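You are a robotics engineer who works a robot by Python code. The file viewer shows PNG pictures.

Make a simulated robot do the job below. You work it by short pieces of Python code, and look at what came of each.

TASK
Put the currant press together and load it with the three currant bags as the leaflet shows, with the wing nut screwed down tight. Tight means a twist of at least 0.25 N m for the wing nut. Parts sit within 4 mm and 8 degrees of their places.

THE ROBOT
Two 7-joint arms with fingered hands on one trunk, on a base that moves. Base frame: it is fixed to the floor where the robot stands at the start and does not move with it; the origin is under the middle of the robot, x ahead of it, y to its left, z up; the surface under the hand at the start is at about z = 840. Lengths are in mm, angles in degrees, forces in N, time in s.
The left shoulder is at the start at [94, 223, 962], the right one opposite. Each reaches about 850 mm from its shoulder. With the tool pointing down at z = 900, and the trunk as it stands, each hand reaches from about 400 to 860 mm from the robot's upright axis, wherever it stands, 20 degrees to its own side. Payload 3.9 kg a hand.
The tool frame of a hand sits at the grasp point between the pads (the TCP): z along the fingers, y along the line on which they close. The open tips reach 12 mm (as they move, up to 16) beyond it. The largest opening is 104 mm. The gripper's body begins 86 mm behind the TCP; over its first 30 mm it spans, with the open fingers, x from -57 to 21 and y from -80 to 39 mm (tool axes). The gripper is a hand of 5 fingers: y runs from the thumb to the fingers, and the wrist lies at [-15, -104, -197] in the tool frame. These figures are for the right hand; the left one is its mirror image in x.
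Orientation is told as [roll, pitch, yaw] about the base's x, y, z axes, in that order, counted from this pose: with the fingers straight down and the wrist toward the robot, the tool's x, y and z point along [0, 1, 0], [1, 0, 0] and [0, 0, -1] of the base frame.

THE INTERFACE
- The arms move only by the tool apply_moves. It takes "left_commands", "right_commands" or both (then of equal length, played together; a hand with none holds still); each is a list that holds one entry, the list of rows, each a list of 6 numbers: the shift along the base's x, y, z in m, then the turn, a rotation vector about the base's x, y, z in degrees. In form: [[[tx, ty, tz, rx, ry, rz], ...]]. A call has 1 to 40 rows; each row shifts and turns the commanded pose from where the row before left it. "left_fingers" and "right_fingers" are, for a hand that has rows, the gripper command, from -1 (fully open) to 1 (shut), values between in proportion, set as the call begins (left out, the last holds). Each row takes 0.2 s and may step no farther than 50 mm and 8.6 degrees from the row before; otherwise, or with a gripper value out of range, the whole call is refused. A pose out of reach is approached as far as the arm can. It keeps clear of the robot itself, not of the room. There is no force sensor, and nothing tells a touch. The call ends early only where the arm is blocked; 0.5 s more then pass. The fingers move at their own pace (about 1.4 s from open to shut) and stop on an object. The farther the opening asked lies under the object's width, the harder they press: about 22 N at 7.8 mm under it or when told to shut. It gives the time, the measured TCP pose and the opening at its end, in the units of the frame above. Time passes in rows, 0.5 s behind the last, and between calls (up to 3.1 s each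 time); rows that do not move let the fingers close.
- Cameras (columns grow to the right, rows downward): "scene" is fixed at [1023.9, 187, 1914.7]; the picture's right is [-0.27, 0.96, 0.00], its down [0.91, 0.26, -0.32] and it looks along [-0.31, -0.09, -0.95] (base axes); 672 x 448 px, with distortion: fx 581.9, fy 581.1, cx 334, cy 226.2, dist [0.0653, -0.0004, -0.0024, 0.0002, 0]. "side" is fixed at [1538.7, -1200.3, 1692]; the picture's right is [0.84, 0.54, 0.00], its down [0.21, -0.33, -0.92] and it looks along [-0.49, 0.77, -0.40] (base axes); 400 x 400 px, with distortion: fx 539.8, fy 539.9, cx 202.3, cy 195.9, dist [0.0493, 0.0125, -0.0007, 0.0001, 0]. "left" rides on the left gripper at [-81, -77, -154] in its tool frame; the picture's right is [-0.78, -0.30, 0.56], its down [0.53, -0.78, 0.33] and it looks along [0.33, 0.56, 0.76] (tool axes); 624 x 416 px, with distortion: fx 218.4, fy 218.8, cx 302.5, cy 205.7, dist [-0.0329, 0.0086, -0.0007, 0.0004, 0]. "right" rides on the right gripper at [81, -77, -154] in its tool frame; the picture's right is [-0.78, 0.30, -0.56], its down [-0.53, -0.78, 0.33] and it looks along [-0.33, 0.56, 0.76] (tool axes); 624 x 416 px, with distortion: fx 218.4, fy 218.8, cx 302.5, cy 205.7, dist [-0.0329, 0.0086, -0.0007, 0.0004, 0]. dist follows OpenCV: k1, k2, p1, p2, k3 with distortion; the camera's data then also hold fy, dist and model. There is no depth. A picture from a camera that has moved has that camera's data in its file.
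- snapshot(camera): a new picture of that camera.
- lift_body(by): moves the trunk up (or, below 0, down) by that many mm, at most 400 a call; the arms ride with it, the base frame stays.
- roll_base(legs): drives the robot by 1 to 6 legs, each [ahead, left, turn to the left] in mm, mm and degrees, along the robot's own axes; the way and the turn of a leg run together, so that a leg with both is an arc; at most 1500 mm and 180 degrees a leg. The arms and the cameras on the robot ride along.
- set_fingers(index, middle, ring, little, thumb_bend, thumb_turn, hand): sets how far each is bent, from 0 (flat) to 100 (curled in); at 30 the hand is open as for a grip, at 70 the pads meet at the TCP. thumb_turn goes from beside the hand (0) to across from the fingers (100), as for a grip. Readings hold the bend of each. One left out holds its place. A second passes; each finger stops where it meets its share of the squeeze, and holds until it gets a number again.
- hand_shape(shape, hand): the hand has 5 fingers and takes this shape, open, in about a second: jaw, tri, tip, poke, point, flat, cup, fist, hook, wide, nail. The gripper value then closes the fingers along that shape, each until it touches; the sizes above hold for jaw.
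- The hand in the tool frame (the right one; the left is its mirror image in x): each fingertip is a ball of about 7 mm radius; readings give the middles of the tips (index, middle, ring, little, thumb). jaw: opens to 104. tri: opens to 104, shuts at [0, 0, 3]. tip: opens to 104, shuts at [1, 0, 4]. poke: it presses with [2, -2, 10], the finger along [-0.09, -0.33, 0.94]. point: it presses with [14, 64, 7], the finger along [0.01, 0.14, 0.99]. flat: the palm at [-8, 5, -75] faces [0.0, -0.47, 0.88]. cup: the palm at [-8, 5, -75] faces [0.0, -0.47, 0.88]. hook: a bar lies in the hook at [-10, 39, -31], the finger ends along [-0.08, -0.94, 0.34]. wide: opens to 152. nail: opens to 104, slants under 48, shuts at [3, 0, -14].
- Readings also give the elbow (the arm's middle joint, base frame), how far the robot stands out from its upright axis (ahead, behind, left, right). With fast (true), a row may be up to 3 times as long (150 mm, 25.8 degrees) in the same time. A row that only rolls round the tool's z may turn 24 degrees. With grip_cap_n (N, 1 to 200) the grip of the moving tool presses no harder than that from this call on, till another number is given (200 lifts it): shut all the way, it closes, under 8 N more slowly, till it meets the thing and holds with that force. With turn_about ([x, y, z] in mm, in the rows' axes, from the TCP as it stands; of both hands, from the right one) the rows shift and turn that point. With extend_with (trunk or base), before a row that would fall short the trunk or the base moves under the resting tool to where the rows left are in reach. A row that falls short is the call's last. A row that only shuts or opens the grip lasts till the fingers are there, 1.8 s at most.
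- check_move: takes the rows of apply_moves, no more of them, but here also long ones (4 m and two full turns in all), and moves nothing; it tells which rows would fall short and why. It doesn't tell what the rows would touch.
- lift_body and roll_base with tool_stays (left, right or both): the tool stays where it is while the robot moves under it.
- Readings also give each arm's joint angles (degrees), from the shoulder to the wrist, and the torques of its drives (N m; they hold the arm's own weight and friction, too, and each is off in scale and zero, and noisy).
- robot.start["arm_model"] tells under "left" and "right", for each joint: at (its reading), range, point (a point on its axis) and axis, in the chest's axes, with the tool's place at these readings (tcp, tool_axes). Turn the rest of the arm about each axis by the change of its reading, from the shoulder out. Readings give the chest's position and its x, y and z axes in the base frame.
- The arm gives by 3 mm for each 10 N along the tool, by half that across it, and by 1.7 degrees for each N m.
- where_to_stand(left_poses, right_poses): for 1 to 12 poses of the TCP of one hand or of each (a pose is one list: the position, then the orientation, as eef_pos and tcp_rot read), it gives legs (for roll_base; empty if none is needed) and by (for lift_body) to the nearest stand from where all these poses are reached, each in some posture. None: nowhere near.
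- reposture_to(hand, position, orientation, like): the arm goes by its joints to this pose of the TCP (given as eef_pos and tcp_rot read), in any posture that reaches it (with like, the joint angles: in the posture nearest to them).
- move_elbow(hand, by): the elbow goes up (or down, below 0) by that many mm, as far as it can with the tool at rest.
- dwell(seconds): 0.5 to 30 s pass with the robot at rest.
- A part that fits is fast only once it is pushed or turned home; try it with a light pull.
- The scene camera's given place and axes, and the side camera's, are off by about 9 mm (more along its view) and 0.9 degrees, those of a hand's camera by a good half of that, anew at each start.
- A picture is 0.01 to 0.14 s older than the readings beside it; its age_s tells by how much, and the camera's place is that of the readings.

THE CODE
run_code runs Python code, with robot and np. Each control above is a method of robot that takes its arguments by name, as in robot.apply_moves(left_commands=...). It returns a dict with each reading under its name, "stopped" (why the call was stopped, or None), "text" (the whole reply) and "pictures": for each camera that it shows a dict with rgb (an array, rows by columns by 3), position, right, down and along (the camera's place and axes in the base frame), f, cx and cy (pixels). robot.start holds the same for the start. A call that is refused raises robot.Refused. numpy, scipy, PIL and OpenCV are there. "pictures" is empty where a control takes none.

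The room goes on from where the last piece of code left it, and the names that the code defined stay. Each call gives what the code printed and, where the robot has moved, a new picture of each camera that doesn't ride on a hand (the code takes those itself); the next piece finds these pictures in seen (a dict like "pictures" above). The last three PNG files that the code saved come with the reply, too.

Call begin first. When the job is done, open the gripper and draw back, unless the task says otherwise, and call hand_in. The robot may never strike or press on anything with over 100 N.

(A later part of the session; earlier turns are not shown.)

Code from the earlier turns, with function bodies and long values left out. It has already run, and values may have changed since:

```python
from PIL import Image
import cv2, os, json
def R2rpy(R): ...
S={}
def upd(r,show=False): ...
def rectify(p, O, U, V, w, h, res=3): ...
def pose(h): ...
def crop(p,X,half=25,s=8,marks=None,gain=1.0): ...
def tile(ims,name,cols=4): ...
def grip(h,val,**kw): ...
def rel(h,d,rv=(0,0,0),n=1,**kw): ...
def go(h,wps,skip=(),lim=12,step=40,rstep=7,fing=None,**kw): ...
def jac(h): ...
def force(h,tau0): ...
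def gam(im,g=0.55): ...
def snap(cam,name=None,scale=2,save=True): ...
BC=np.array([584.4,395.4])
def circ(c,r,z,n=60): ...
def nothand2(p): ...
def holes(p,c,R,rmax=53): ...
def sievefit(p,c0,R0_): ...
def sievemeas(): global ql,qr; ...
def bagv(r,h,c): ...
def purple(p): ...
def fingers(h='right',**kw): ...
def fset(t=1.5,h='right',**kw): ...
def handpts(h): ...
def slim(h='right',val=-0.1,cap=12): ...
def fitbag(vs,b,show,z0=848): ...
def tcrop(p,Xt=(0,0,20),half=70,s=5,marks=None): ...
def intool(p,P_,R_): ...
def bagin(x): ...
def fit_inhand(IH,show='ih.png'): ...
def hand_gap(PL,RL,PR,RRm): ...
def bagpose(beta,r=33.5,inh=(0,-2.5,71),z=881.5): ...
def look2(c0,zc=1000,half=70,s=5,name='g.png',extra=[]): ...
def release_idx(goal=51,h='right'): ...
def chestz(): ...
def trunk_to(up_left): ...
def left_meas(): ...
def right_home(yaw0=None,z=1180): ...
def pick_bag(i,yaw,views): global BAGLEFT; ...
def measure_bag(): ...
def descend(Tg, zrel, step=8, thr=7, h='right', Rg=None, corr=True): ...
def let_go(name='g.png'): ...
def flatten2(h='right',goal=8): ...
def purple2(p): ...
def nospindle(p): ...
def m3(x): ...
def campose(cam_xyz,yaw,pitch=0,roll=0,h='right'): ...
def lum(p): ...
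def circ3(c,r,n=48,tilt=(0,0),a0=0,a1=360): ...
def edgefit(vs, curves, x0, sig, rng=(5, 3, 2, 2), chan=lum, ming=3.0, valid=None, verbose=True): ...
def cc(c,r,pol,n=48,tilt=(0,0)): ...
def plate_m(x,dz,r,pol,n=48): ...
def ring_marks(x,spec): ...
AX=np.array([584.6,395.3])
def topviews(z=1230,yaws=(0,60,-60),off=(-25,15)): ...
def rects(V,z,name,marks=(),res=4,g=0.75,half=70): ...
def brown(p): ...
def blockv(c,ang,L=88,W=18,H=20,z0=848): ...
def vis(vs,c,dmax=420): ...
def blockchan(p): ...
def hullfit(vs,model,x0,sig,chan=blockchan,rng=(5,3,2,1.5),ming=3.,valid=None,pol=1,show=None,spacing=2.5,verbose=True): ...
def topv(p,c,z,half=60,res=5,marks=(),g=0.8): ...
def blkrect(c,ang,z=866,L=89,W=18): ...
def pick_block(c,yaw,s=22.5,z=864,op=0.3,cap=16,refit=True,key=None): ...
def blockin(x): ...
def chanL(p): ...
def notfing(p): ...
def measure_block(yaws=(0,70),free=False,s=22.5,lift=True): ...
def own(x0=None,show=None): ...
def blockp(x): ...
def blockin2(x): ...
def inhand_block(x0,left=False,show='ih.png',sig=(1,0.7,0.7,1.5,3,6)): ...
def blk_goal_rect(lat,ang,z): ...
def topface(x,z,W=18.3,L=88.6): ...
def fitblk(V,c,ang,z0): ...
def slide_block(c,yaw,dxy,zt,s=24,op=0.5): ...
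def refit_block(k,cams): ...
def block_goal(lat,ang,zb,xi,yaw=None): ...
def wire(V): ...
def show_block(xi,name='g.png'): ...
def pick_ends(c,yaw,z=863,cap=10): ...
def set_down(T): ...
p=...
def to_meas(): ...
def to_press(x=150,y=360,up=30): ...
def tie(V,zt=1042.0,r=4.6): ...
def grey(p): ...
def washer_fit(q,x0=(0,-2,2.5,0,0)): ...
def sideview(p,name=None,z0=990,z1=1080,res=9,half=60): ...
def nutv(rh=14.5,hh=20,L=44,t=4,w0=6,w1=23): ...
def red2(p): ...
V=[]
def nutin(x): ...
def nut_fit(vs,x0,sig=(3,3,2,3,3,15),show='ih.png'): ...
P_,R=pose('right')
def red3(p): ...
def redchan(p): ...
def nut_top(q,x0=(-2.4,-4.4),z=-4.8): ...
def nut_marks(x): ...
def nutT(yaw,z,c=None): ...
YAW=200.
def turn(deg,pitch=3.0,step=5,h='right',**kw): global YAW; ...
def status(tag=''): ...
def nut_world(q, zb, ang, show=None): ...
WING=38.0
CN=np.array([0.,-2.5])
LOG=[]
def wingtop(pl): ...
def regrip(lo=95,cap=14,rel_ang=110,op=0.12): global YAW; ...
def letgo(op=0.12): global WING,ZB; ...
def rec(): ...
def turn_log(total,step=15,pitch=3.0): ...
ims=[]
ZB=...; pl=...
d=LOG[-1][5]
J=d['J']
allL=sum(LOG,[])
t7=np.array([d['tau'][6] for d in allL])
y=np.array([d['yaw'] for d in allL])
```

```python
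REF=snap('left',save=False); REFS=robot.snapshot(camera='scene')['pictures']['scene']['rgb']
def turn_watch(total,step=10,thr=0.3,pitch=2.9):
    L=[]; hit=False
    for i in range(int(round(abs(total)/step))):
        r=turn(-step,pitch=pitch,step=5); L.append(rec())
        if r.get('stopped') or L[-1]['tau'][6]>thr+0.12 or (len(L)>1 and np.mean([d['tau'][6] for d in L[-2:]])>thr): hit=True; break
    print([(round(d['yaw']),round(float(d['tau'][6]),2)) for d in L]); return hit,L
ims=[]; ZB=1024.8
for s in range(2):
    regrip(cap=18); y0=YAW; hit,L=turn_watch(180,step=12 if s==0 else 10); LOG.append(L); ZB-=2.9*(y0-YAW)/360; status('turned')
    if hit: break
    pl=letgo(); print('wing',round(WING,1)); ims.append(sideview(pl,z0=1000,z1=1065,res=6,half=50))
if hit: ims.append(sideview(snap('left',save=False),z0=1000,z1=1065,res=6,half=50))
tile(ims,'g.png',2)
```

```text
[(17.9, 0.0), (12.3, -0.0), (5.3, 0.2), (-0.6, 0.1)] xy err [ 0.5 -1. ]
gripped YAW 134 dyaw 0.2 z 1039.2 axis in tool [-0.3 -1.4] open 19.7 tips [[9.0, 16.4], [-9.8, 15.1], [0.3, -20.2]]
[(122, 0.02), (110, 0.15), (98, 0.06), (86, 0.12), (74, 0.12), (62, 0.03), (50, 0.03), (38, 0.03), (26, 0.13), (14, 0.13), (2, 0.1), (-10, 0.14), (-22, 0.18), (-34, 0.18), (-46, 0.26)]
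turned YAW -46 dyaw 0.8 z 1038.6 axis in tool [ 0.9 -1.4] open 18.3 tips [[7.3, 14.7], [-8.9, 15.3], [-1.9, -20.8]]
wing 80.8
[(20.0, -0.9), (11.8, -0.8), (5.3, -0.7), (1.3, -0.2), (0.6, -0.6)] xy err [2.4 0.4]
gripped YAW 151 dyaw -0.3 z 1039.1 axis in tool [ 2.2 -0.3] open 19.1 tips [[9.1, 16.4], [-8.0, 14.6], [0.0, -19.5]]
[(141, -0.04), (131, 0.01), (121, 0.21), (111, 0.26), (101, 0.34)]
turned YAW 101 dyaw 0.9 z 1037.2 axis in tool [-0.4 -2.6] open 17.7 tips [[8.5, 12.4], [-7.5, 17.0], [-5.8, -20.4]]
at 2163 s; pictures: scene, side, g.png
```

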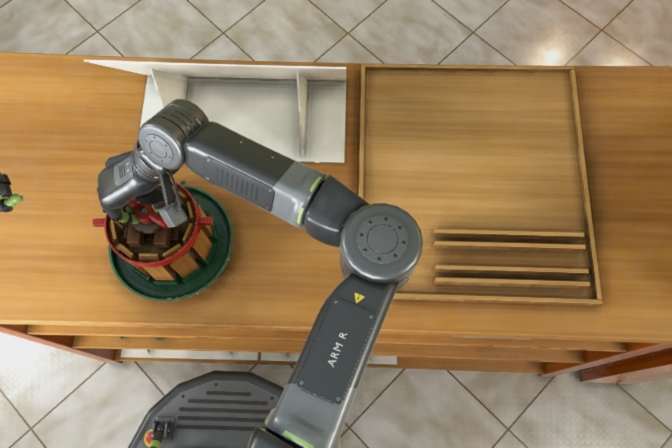

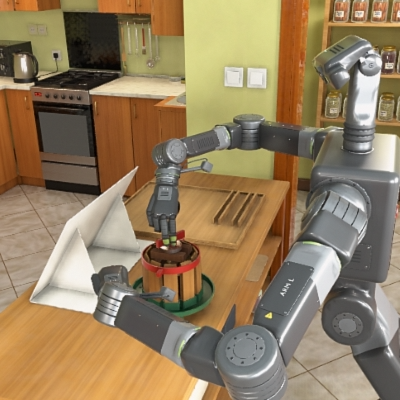

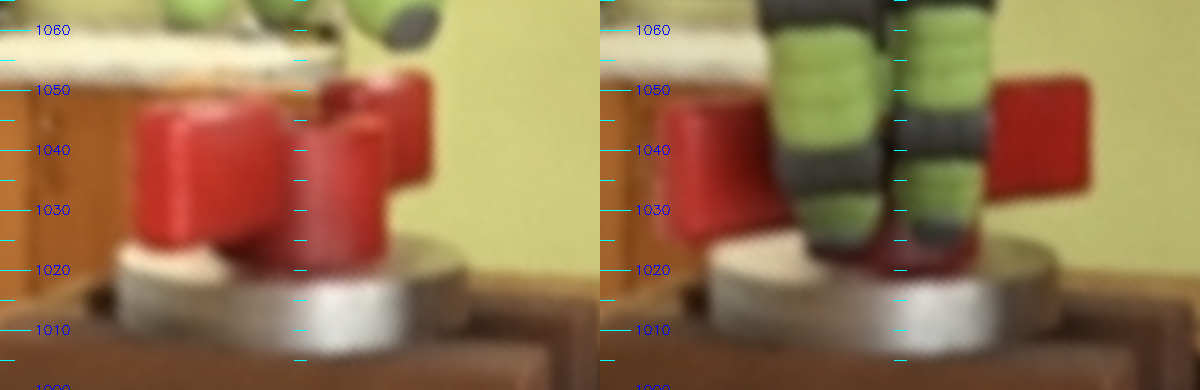

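```python
q=snap('right',save=False); pl=snap('left',save=False); sc=robot.snapshot(camera='scene')['pictures']['scene']['rgb']
print(nut_world(q,1022,65))
a=crop(q,[*AX,1035],70,5,gain=1.3)
b=np.hstack([cv2.resize(im[160:310,85:245],(350,328),interpolation=cv2.INTER_CUBIC) for im in (REFS,sc)])
c=np.hstack([cv2.resize(crop(p,[*AX,950],95,2),(350,372)) for p in (REF,pl)])
Image.fromarray(np.hstack([a,np.vstack([b,c])])).save('g.png')
for d in LOG[-1]: print(round(d['yaw']),np.round(d['tau'],2).tolist(),d['tips'][[0,1,4]].tolist())
```

```text
[ 59.6 587.4 397.9]
141 [16.29, -2.05, 6.73, -0.14, 0.79, 0.43, -0.04] [[9.0, 16.5, 3.8], [-8.1, 15.0, 4.1], [-3.2, -20.8, 2.6]]
131 [15.72, -1.57, 7.76, -1.16, 0.52, 0.94, 0.01] [[9.3, 14.8, 4.2], [-8.1, 16.1, 3.6], [-5.0, -19.4, 2.6]]
121 [17.06, -0.3, 8.23, -0.69, 0.61, 1.13, 0.21] [[8.9, 13.9, 3.8], [-6.0, 15.8, 4.1], [-5.0, -19.4, 2.6]]
111 [16.56, 0.98, 7.64, -1.38, 0.16, 1.11, 0.26] [[8.9, 13.9, 3.8], [-6.0, 15.8, 4.1], [-5.0, -19.4, 2.6]]
101 [16.94, -1.06, 8.66, -1.49, 0.14, 1.52, 0.34] [[8.5, 12.4, 3.4], [-7.5, 17.0, 3.6], [-5.8, -20.4, 1.5]]
at 2163 s; pictures: g.png
```

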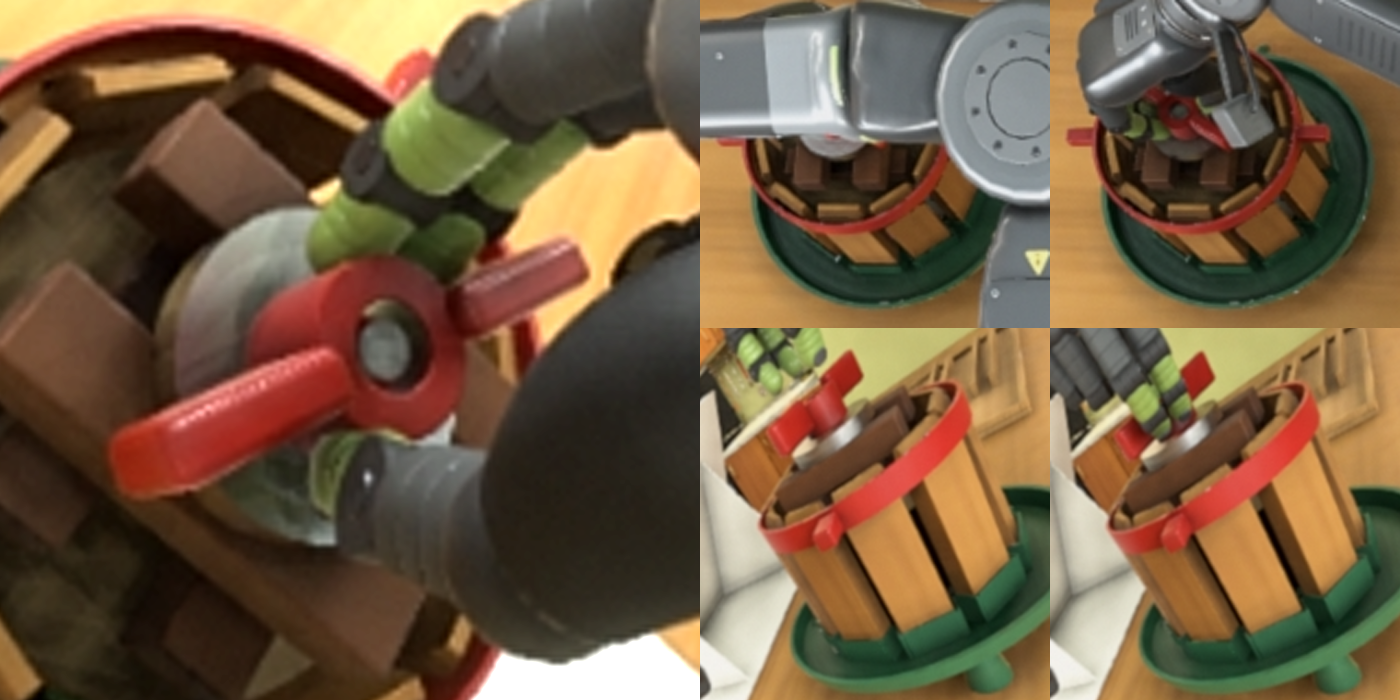

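```python
import inspect
print(YAW,ZB,CN,WING)
print(S['right_joint torques'])
pl=snap('left','l.png'); pr=snap('right','r.png')
```

```text
100.84235504420815 1022.9472222222221 [ 0.  -2.5] 80.84235504420813
[16.94, -1.06, 8.66, -1.49, 0.14, 1.52, 0.34]
at 2163 s; pictures: l.png.png, r.png.png
```

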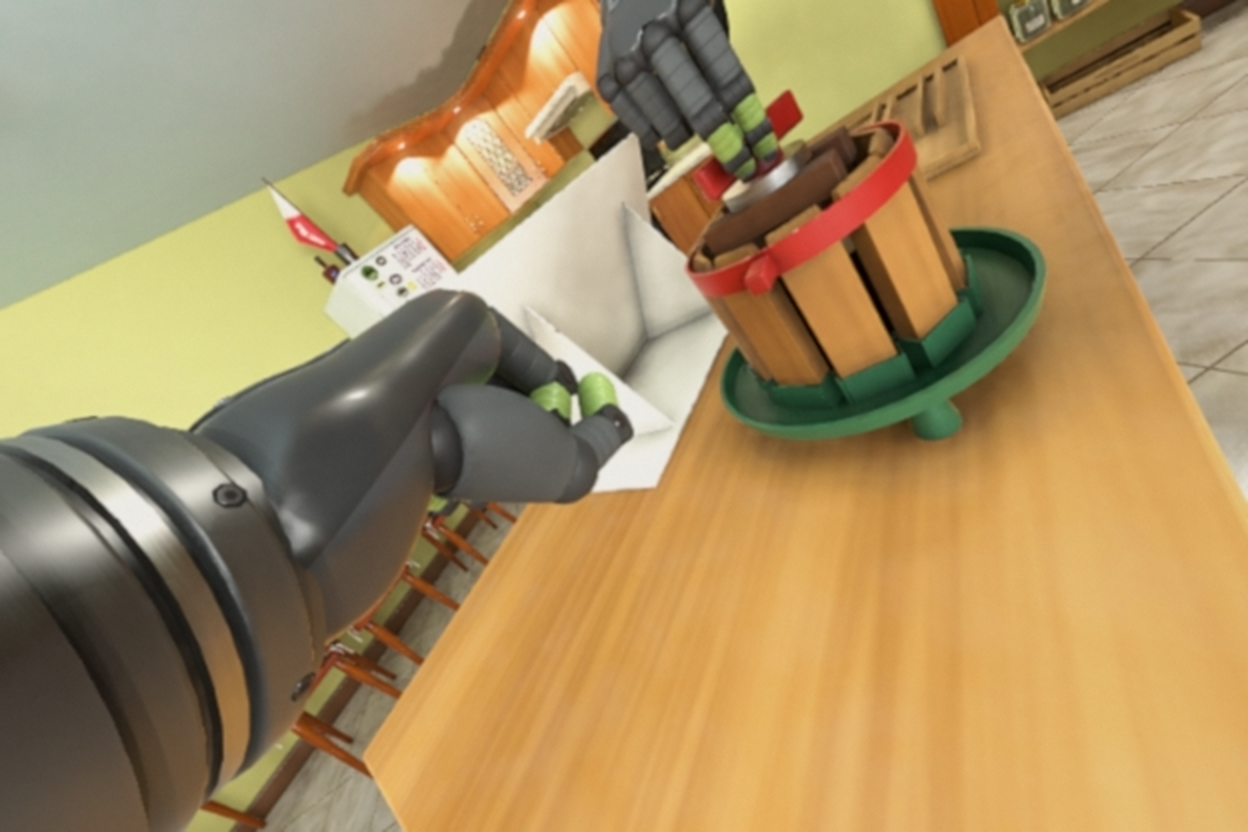

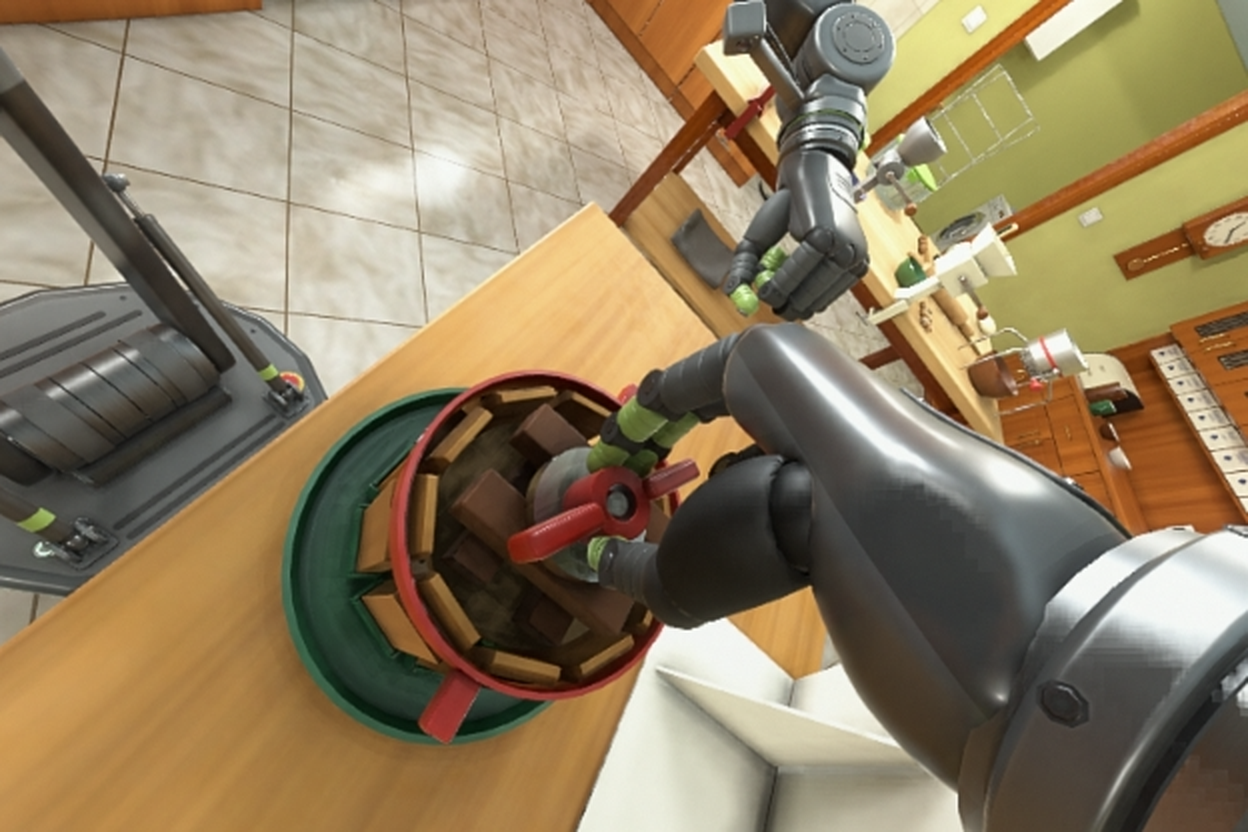

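```python
def tauavg(n=3):
    T=[]
    for i in range(n):
        upd(robot.dwell(seconds=0.5)); T.append(S['right_joint torques'])
    return np.array(T)
def wingnow(a0):
    q=snap('right',save=False); x=nut_world(q,1022,a0); return x,q
T=tauavg(); x,q=wingnow(62); print('start',YAW,T[:,6],x); status()
LOG=[(YAW,T.mean(0),x)]
for k in range(2):
    r=turn(-5,pitch=2.9); T=tauavg(); x,q=wingnow(LOG[-1][2][0]-2); print(round(YAW),r.get('stopped'),T[:,6],x); status(); LOG.append((YAW,T.mean(0),x))
pl=snap('left','l'); pr=snap('right','r')
```

```text
start 100.84235504420815 [0.3 0.4 0.3] [ 58.8 588.  397.5]
 YAW 101 dyaw 0.8 z 1037.2 axis in tool [-0.3 -2.5] open 17.7 tips [[8.5, 12.4], [-7.5, 17.0], [-5.8, -20.4]]
96 None [0.3 0.3 0.2] [ 57.7 588.1 397.4]
 YAW 96 dyaw 1.1 z 1038.3 axis in tool [-2.8 -2.7] open 17.4 tips [[8.0, 12.1], [-6.5, 16.2], [-9.1, -20.9]]
91 None [0.3 0.4 0.4] [ 57.4 587.4 397.3]
 YAW 91 dyaw 1.6 z 1038.2 axis in tool [-3.6 -2.7] open 17.4 tips [[8.0, 12.1], [-7.2, 17.7], [-10.1, -21.5]]
at 2169 s; pictures: scene, side, l.png, r.png
```

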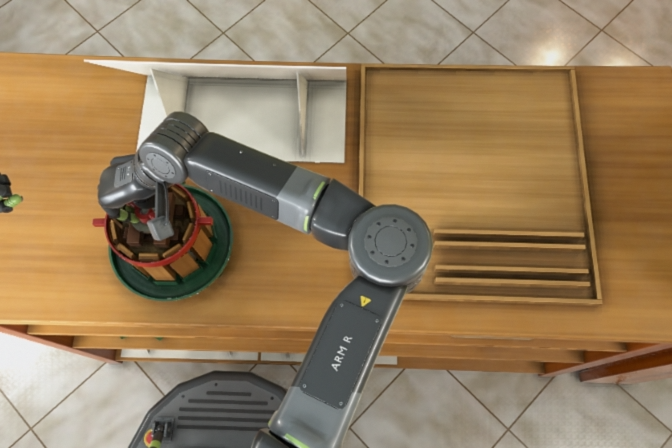

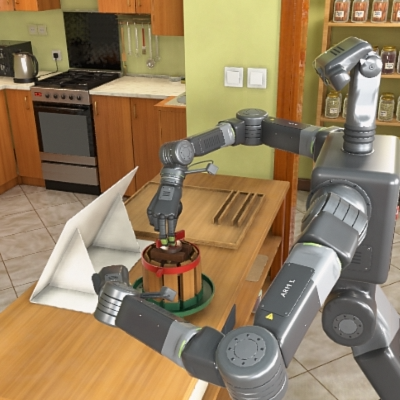

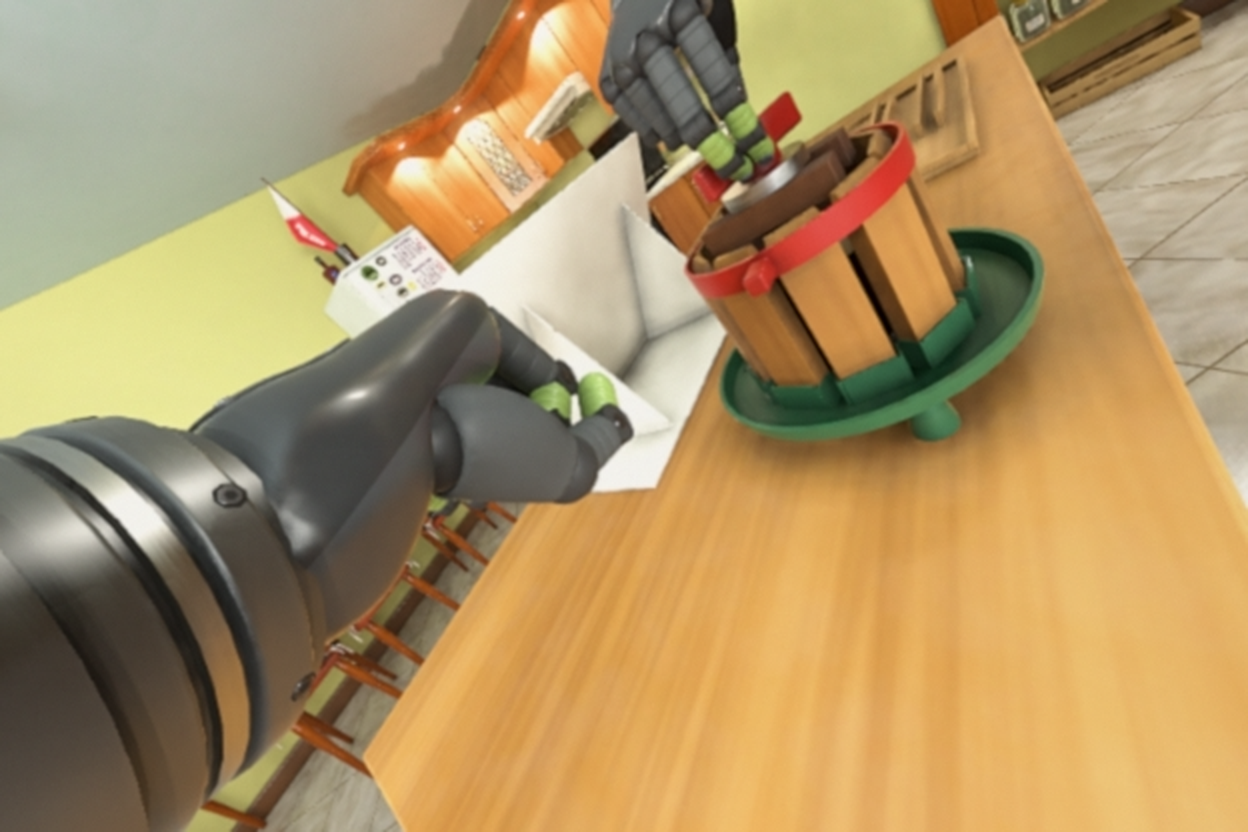

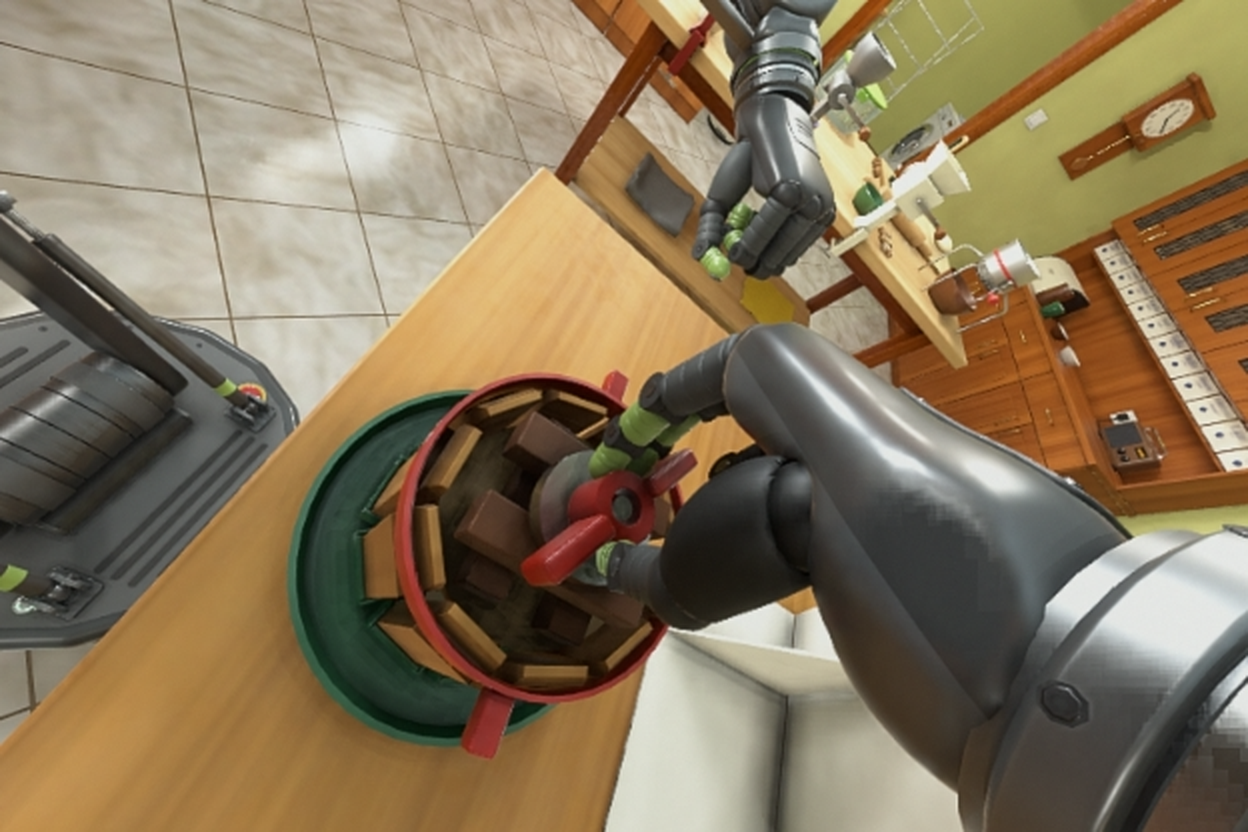

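```python
import cv2
from PIL import Image
def shift_est(a,b,box):
    x0,y0,x1,y1=box
    A=cv2.cvtColor(np.ascontiguousarray(a[y0:y1,x0:x1]),cv2.COLOR_RGB2GRAY).astype(np.float32); B=cv2.cvtColor(np.ascontiguousarray(b[y0:y1,x0:x1]),cv2.COLOR_RGB2GRAY).astype(np.float32)
    W=np.eye(2,3,dtype=np.float32)
    try:
        cc,W=cv2.findTransformECC(A,B,W,cv2.MOTION_TRANSLATION,(3,100,1e-5),None,3)
    except Exception as e: return None
    return np.round(W[:,2],2),round(cc,3)
print(type(REF), REF.keys() if isinstance(REF,dict) else None)
a=REF['rgb']; b=pl['rgb']
for nm,box in dict(foot=(450,195,490,225),rimR=(490,110,530,160),rimL=(355,170,390,220),lug=(365,120,400,155),tray=(455,25,500,85),edge=(170,350,230,410),lamp=(180,40,260,110)).items(): print(nm,shift_est(a,b,box))
a=REFS; b=seen['scene']['rgb']
for nm,box in dict(rimB=(130,275,200,305),rimR=(205,200,240,270),lugL=(88,212,106,232),tray=(570,270,610,310)).items(): print(nm,shift_est(a,b,box))
for l in LOG: print(round(l[0]),np.round(l[1],2))
print(np.array([d for d in S['right_joint angles']]))
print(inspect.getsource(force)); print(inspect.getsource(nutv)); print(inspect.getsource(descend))
```

```text
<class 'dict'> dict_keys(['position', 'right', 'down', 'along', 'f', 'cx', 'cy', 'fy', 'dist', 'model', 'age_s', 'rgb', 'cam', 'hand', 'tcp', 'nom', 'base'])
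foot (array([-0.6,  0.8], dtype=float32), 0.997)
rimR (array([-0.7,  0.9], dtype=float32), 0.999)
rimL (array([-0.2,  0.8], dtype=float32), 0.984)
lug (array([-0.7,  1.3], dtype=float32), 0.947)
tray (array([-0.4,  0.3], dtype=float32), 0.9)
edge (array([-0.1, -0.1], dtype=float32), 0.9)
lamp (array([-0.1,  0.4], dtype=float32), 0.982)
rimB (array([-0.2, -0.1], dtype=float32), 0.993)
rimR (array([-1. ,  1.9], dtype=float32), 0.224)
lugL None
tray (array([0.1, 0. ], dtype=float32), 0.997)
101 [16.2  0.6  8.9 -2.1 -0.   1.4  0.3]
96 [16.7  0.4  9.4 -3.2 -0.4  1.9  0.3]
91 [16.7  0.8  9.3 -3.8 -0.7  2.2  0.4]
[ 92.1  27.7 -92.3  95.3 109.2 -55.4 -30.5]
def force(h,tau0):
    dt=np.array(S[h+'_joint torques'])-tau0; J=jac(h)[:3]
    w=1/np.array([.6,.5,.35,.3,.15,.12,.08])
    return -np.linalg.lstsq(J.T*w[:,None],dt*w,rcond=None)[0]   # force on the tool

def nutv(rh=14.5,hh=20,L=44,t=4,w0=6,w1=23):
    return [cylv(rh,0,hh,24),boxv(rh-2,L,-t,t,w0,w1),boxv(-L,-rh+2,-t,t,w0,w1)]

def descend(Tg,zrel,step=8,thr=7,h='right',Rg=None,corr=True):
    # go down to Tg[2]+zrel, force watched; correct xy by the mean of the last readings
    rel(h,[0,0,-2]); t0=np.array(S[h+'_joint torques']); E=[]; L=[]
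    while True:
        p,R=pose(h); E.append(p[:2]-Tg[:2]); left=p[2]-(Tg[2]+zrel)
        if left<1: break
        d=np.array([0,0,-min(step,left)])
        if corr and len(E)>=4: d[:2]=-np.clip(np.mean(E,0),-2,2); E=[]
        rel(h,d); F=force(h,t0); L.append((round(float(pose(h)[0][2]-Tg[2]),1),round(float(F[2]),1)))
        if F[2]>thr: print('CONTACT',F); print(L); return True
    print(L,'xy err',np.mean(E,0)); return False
at 2169 s; pictures: none, as the robot has not moved
```

```python
TL=tauavg(8); Jl=jac('right'); pL,RL=pose('right'); qL=np.array(S['right_joint angles'])
grip('right',0.12); upd(robot.dwell(seconds=0.7)); status('open')
TU=tauavg(8); pU,RU=pose('right'); qU=np.array(S['right_joint angles'])
np.set_printoptions(precision=2,suppress=True)
print(TL.mean(0),TL.std(0)); print(TU.mean(0),TU.std(0)); print(pL,pU,R2rpy(RL),R2rpy(RU)); print(qL-qU)
def wrench(dt,J,p):
    w=1/np.array([.6,.5,.35,.3,.15,.12,.08])
    W=np.linalg.lstsq(J.T*w[:,None],dt*w,rcond=None)[0]  # wrench the tool applies
    r=(p-np.r_[AX,p[2]])/1000
    return W, W[5]+np.cross(r,W[:3])[2]
print(Jl)
print(wrench(TL.mean(0)-TU.mean(0),Jl,pL))
x,q=wingnow(57); print(x)
pr=snap('right','r')
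```

```text
open YAW 91 dyaw 0.2 z 1038.7 axis in tool [ 1.3 -3.2] open 47.2 tips [[9.4, 29.1], [-9.4, 31.9], [-0.4, -30.6]]
[17.24  0.6   9.63 -4.01 -0.68  2.12  0.34] [0.22 0.19 0.22 0.19 0.02 0.04 0.03]
[16.02  1.29  7.99 -1.95 -0.2   0.24 -0.07] [0.23 0.27 0.27 0.23 0.03 0.05 0.03]
[ 580.92  397.85 1038.2 ] [ 585.53  398.54 1038.6 ] [ 0.1  0.1 92.4] [ 0.3  0.1 91. ]
[-0.2 -0.1  0.2  0.   0.5 -0.5 -1.3]
[[ 0.2   0.24  0.08 -0.38 -0.18  0.1  -0.04]
 [-0.   -0.41  0.19  0.11  0.08  0.18  0.01]
 [ 0.41  0.01  0.41 -0.01  0.06  0.08  0.01]
 [ 0.    0.03  0.89 -0.01  0.38  0.88 -0.02]
 [-1.    0.   -0.46  0.03  0.92 -0.37  0.6 ]
 [-0.   -1.    0.03  1.   -0.03 -0.3  -0.8 ]]
(array([ 5.69,  6.61,  0.26, -0.12,  0.05, -0.64]), np.float64(-0.673945371708092))
[ 57.53 588.   395.98]
at 2180 s; pictures: scene, side, r.png
```

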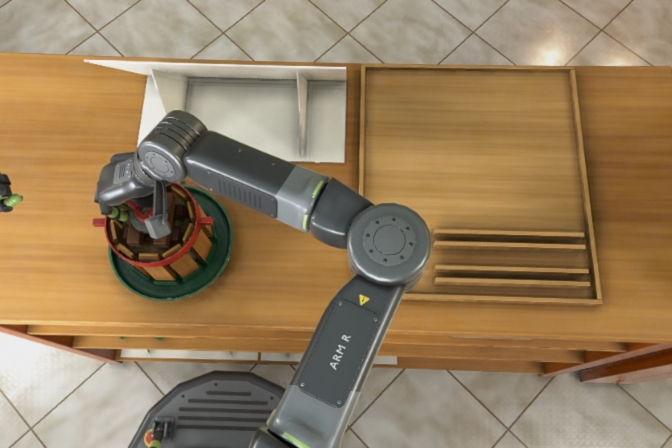

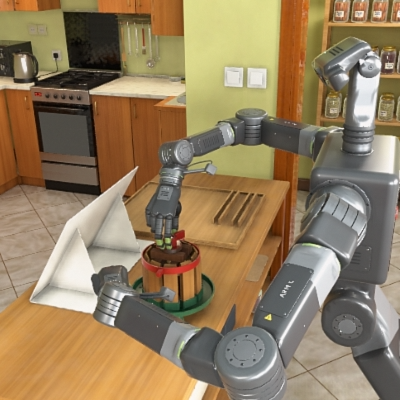

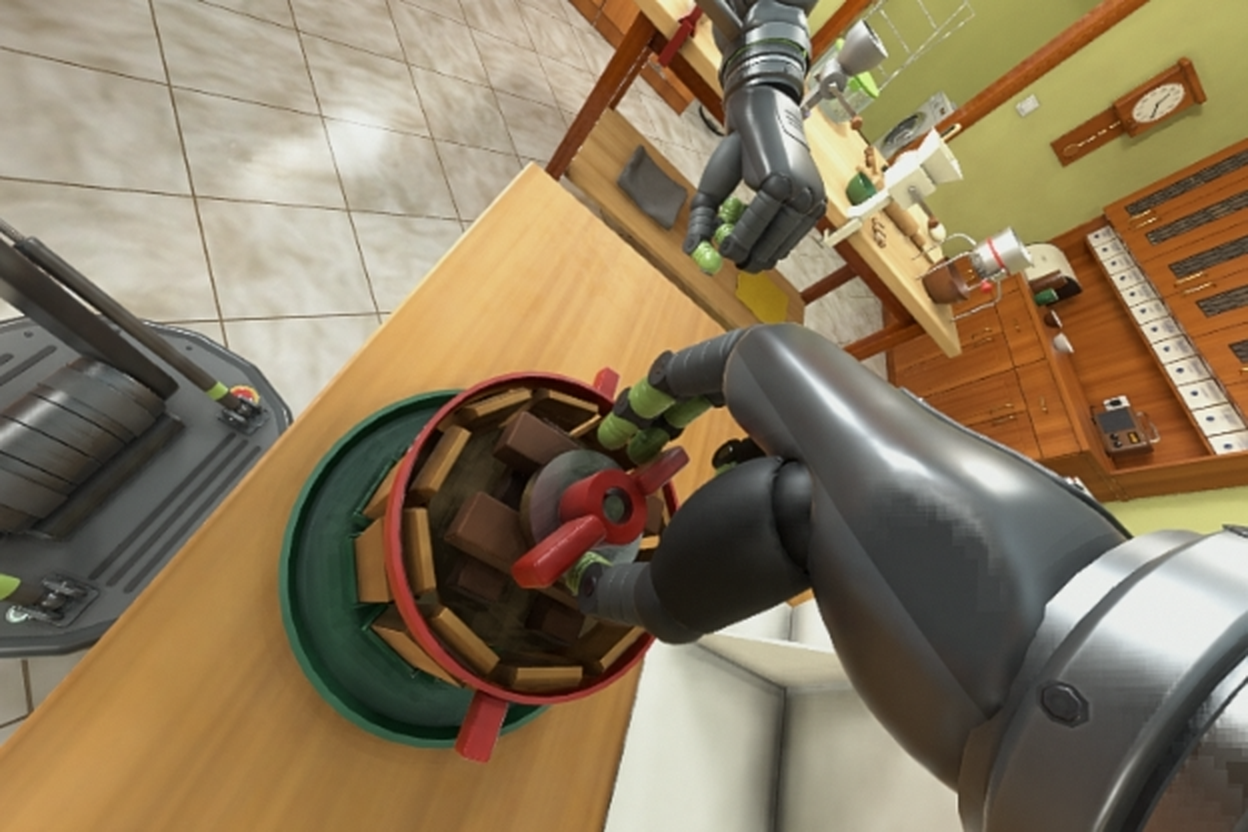

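```python
np.set_printoptions(precision=1,suppress=True)
turn(20,pitch=0); status('back'); rel('right',[0,0,40],n=4); status('up')
pl=snap('left','l'); pr=snap('right','r')
```

```text
back YAW 111 dyaw -0.1 z 1038.0 axis in tool [ 2.1 -3.7] open 45.4 tips [[9.4, 29.1], [-8.6, 29.3], [-0.4, -30.6]]
up YAW 111 dyaw -0.1 z 1078.7 axis in tool [ 1.1 -2.8] open 45.4 tips [[9.4, 29.1], [-8.6, 29.3], [-0.4, -30.6]]
at 2182 s; pictures: scene, side, l.png, r.png
```

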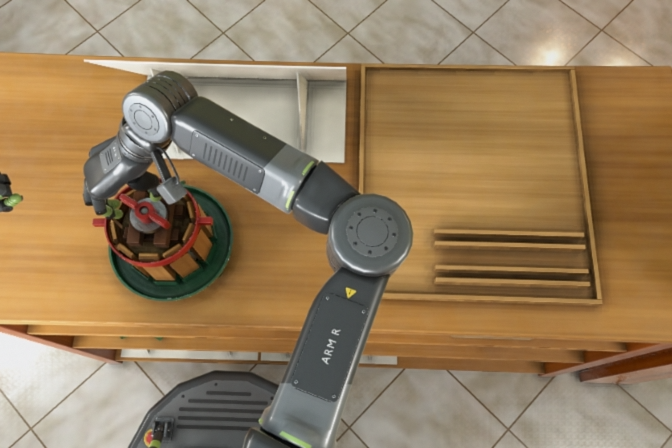

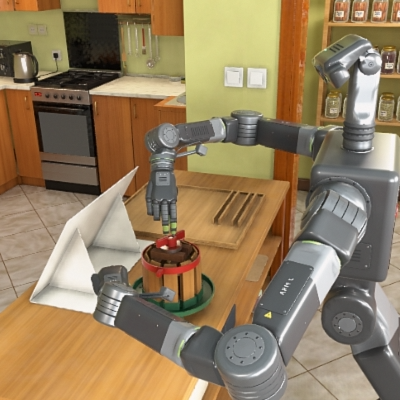

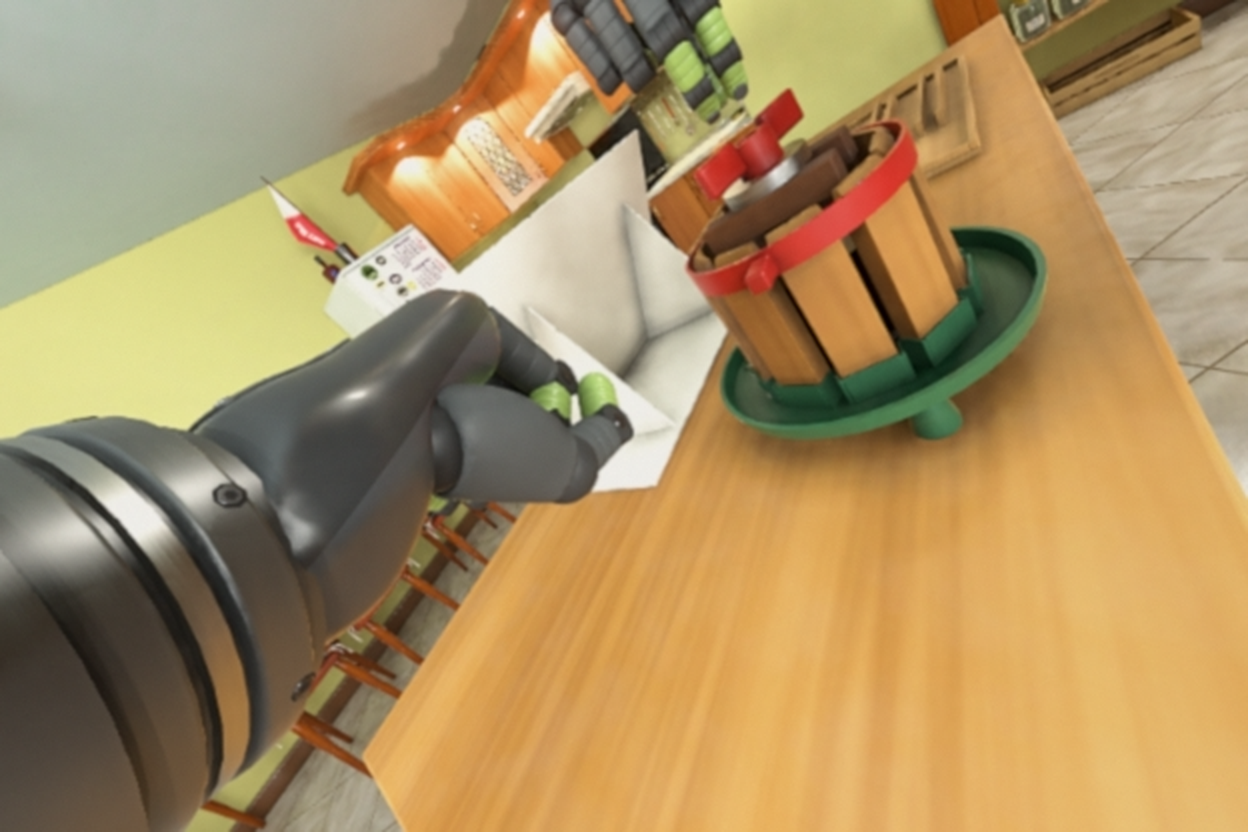

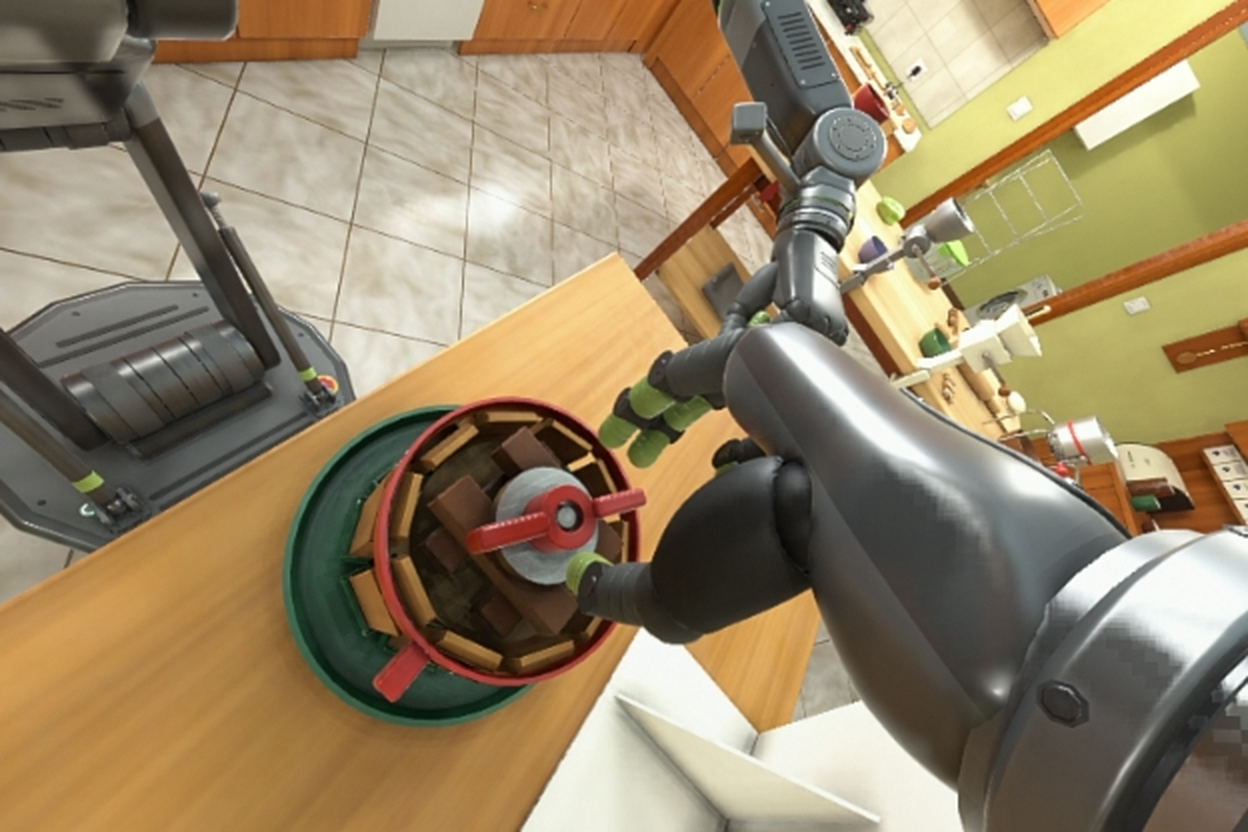

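```python
sideview(pl,'side_nut.png',z0=990,z1=1060,res=10,half=60)
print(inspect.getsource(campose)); print(BC)
p,R=pose('right'); go('right',[(np.r_[p[:2],1110],R)],skip=('spindle','basket'))
V=topviews(z=1245,yaws=(90,30,-30)); Vt=tie(V)
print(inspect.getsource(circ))
rects(Vt,1011.5,'top1.png',marks=[blk_goal_rect(22.5,91.2,1011.5),blk_goal_rect(22.5,-88.8,1011.5)])
rects(Vt,992,'top2.png',marks=[blk_goal_rect(22.5,1.2,992),blk_goal_rect(22.5,181.2,992)])
```

```text
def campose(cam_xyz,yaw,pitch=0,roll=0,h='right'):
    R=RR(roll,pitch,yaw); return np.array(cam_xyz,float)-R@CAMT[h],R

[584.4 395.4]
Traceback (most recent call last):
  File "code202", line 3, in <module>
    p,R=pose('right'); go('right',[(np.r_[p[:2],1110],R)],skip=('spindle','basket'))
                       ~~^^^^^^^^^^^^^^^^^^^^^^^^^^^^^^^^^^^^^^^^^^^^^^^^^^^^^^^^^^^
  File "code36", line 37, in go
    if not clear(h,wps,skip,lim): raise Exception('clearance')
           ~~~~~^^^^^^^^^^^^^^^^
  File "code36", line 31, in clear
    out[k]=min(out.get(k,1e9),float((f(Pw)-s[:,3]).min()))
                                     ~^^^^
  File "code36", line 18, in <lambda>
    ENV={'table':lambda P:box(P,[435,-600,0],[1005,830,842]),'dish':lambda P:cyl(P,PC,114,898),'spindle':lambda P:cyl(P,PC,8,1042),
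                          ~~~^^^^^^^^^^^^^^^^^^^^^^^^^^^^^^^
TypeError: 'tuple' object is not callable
at 2182 s; pictures: side_nut.png
```

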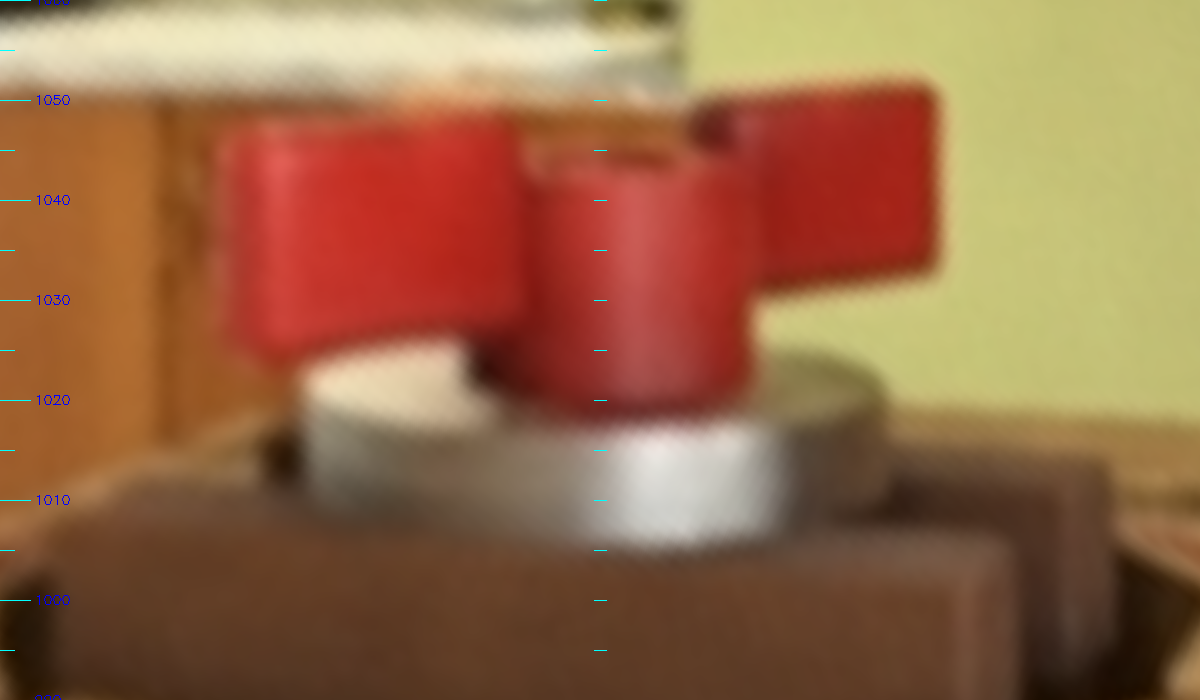

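```python
def box(P,lo,hi):
    d=np.maximum(np.array(lo)-P,P-np.array(hi)); return np.linalg.norm(np.maximum(d,0),axis=1)+np.minimum(d.max(1),0)
p,R=pose('right'); go('right',[(np.r_[p[:2],1110],R)],skip=('spindle','basket'))
V=topviews(z=1245,yaws=(90,30,-30)); Vt=tie(V)
rects(Vt,1011.5,'top1.png',marks=[blk_goal_rect(22.5,91.2,1011.5),blk_goal_rect(22.5,-88.8,1011.5)])
rects(Vt,992,'top2.png',marks=[blk_goal_rect(22.5,1.2,992),blk_goal_rect(22.5,181.2,992)])
```

```text
tip seen at [ 2.2 -0. ]
tip seen at [-0.5 -0.9]
tip seen at [-0.8 -0.1]
at 2189 s; pictures: scene, side, top1.png, top2.png
```

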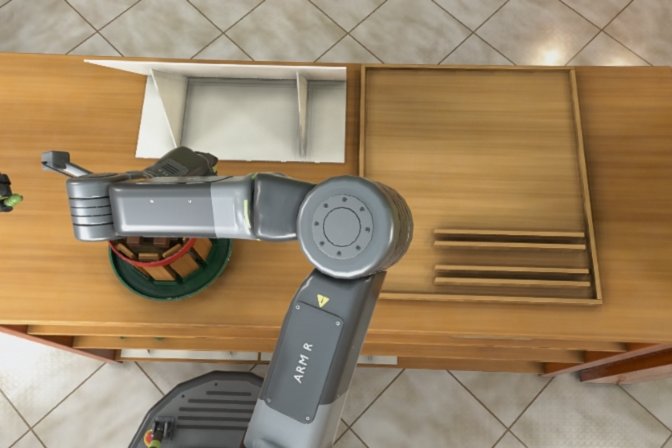

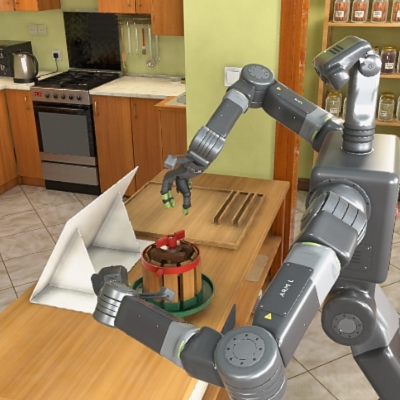

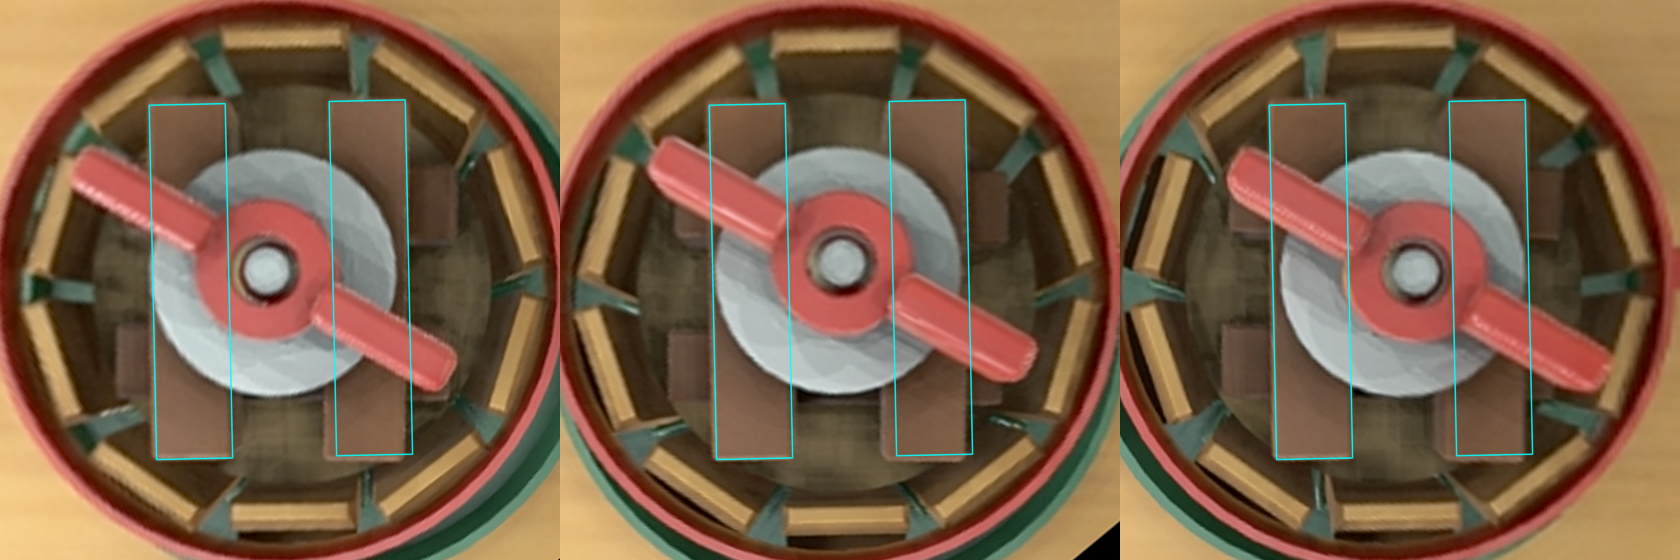

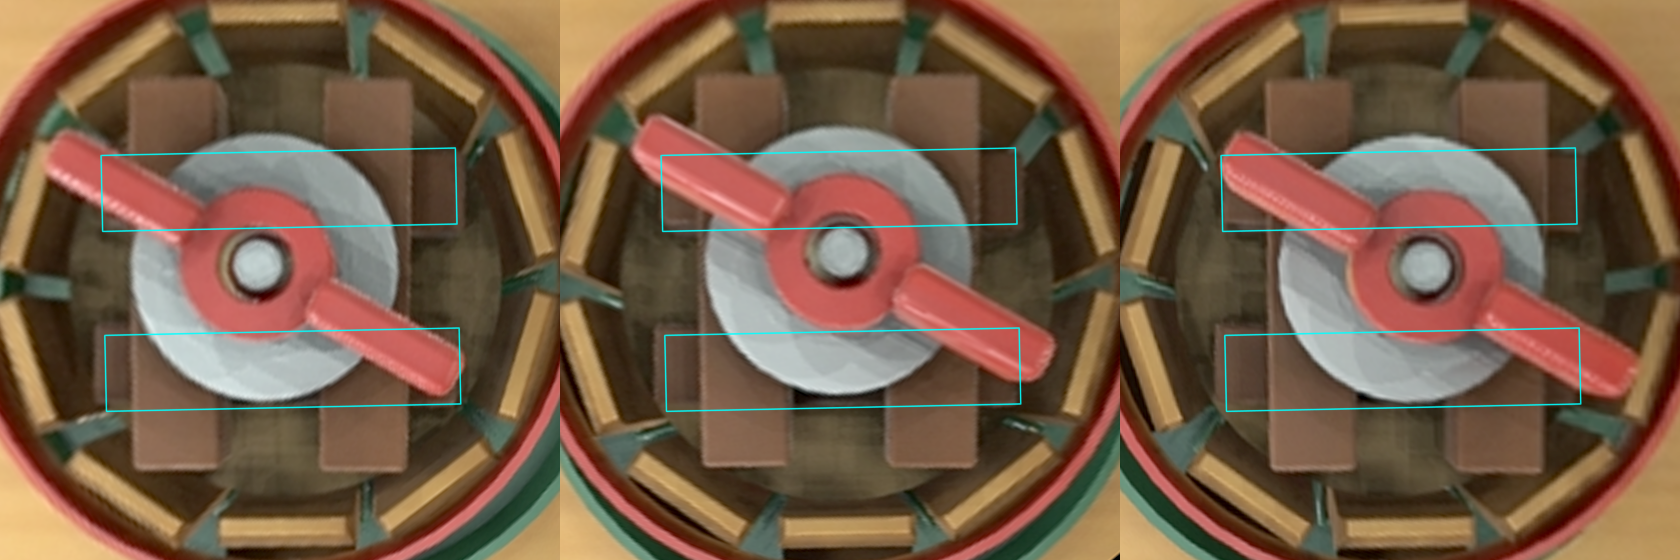

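```python
def grid_rect(p,z,res=9,half=55,g=0.6):
    O=np.array([AX[0]+half,AX[1]+half,z]); im=gam(rectify(p,O,np.array([0,-1.,0]),np.array([-1.,0,0]),2*half,2*half,res),g).copy()
    for v in range(-50,51,10):
        u=int((half-v)*res)
        cv2.line(im,(u,0),(u,14),(0,255,255),1); cv2.line(im,(0,u),(14,u),(0,255,255),1)
        cv2.putText(im,str(v),(u-10,28),0,0.45,(255,255,0),1); cv2.putText(im,str(v),(16,u+4),0,0.45,(255,255,0),1)
    cv2.drawMarker(im,(half*res,half*res),(0,255,255),cv2.MARKER_CROSS,14,1)
    return im
Image.fromarray(grid_rect(Vt[1],992)).save('g1.png')
Image.fromarray(grid_rect(Vt[2],992)).save('g2.png')
Image.fromarray(np.hstack([grid_rect(v,1041.5,res=12,half=22,g=0.9) for v in Vt])).save('g3.png')
for v in Vt: print(v['position']-np.r_[AX,0])
```

```text
[ -14.6  -22.8 1239.8]
[ -27.     2.4 1238. ]
[ -12.5   24.7 1238.7]
at 2189 s; pictures: g1.png, g2.png, g3.png
```

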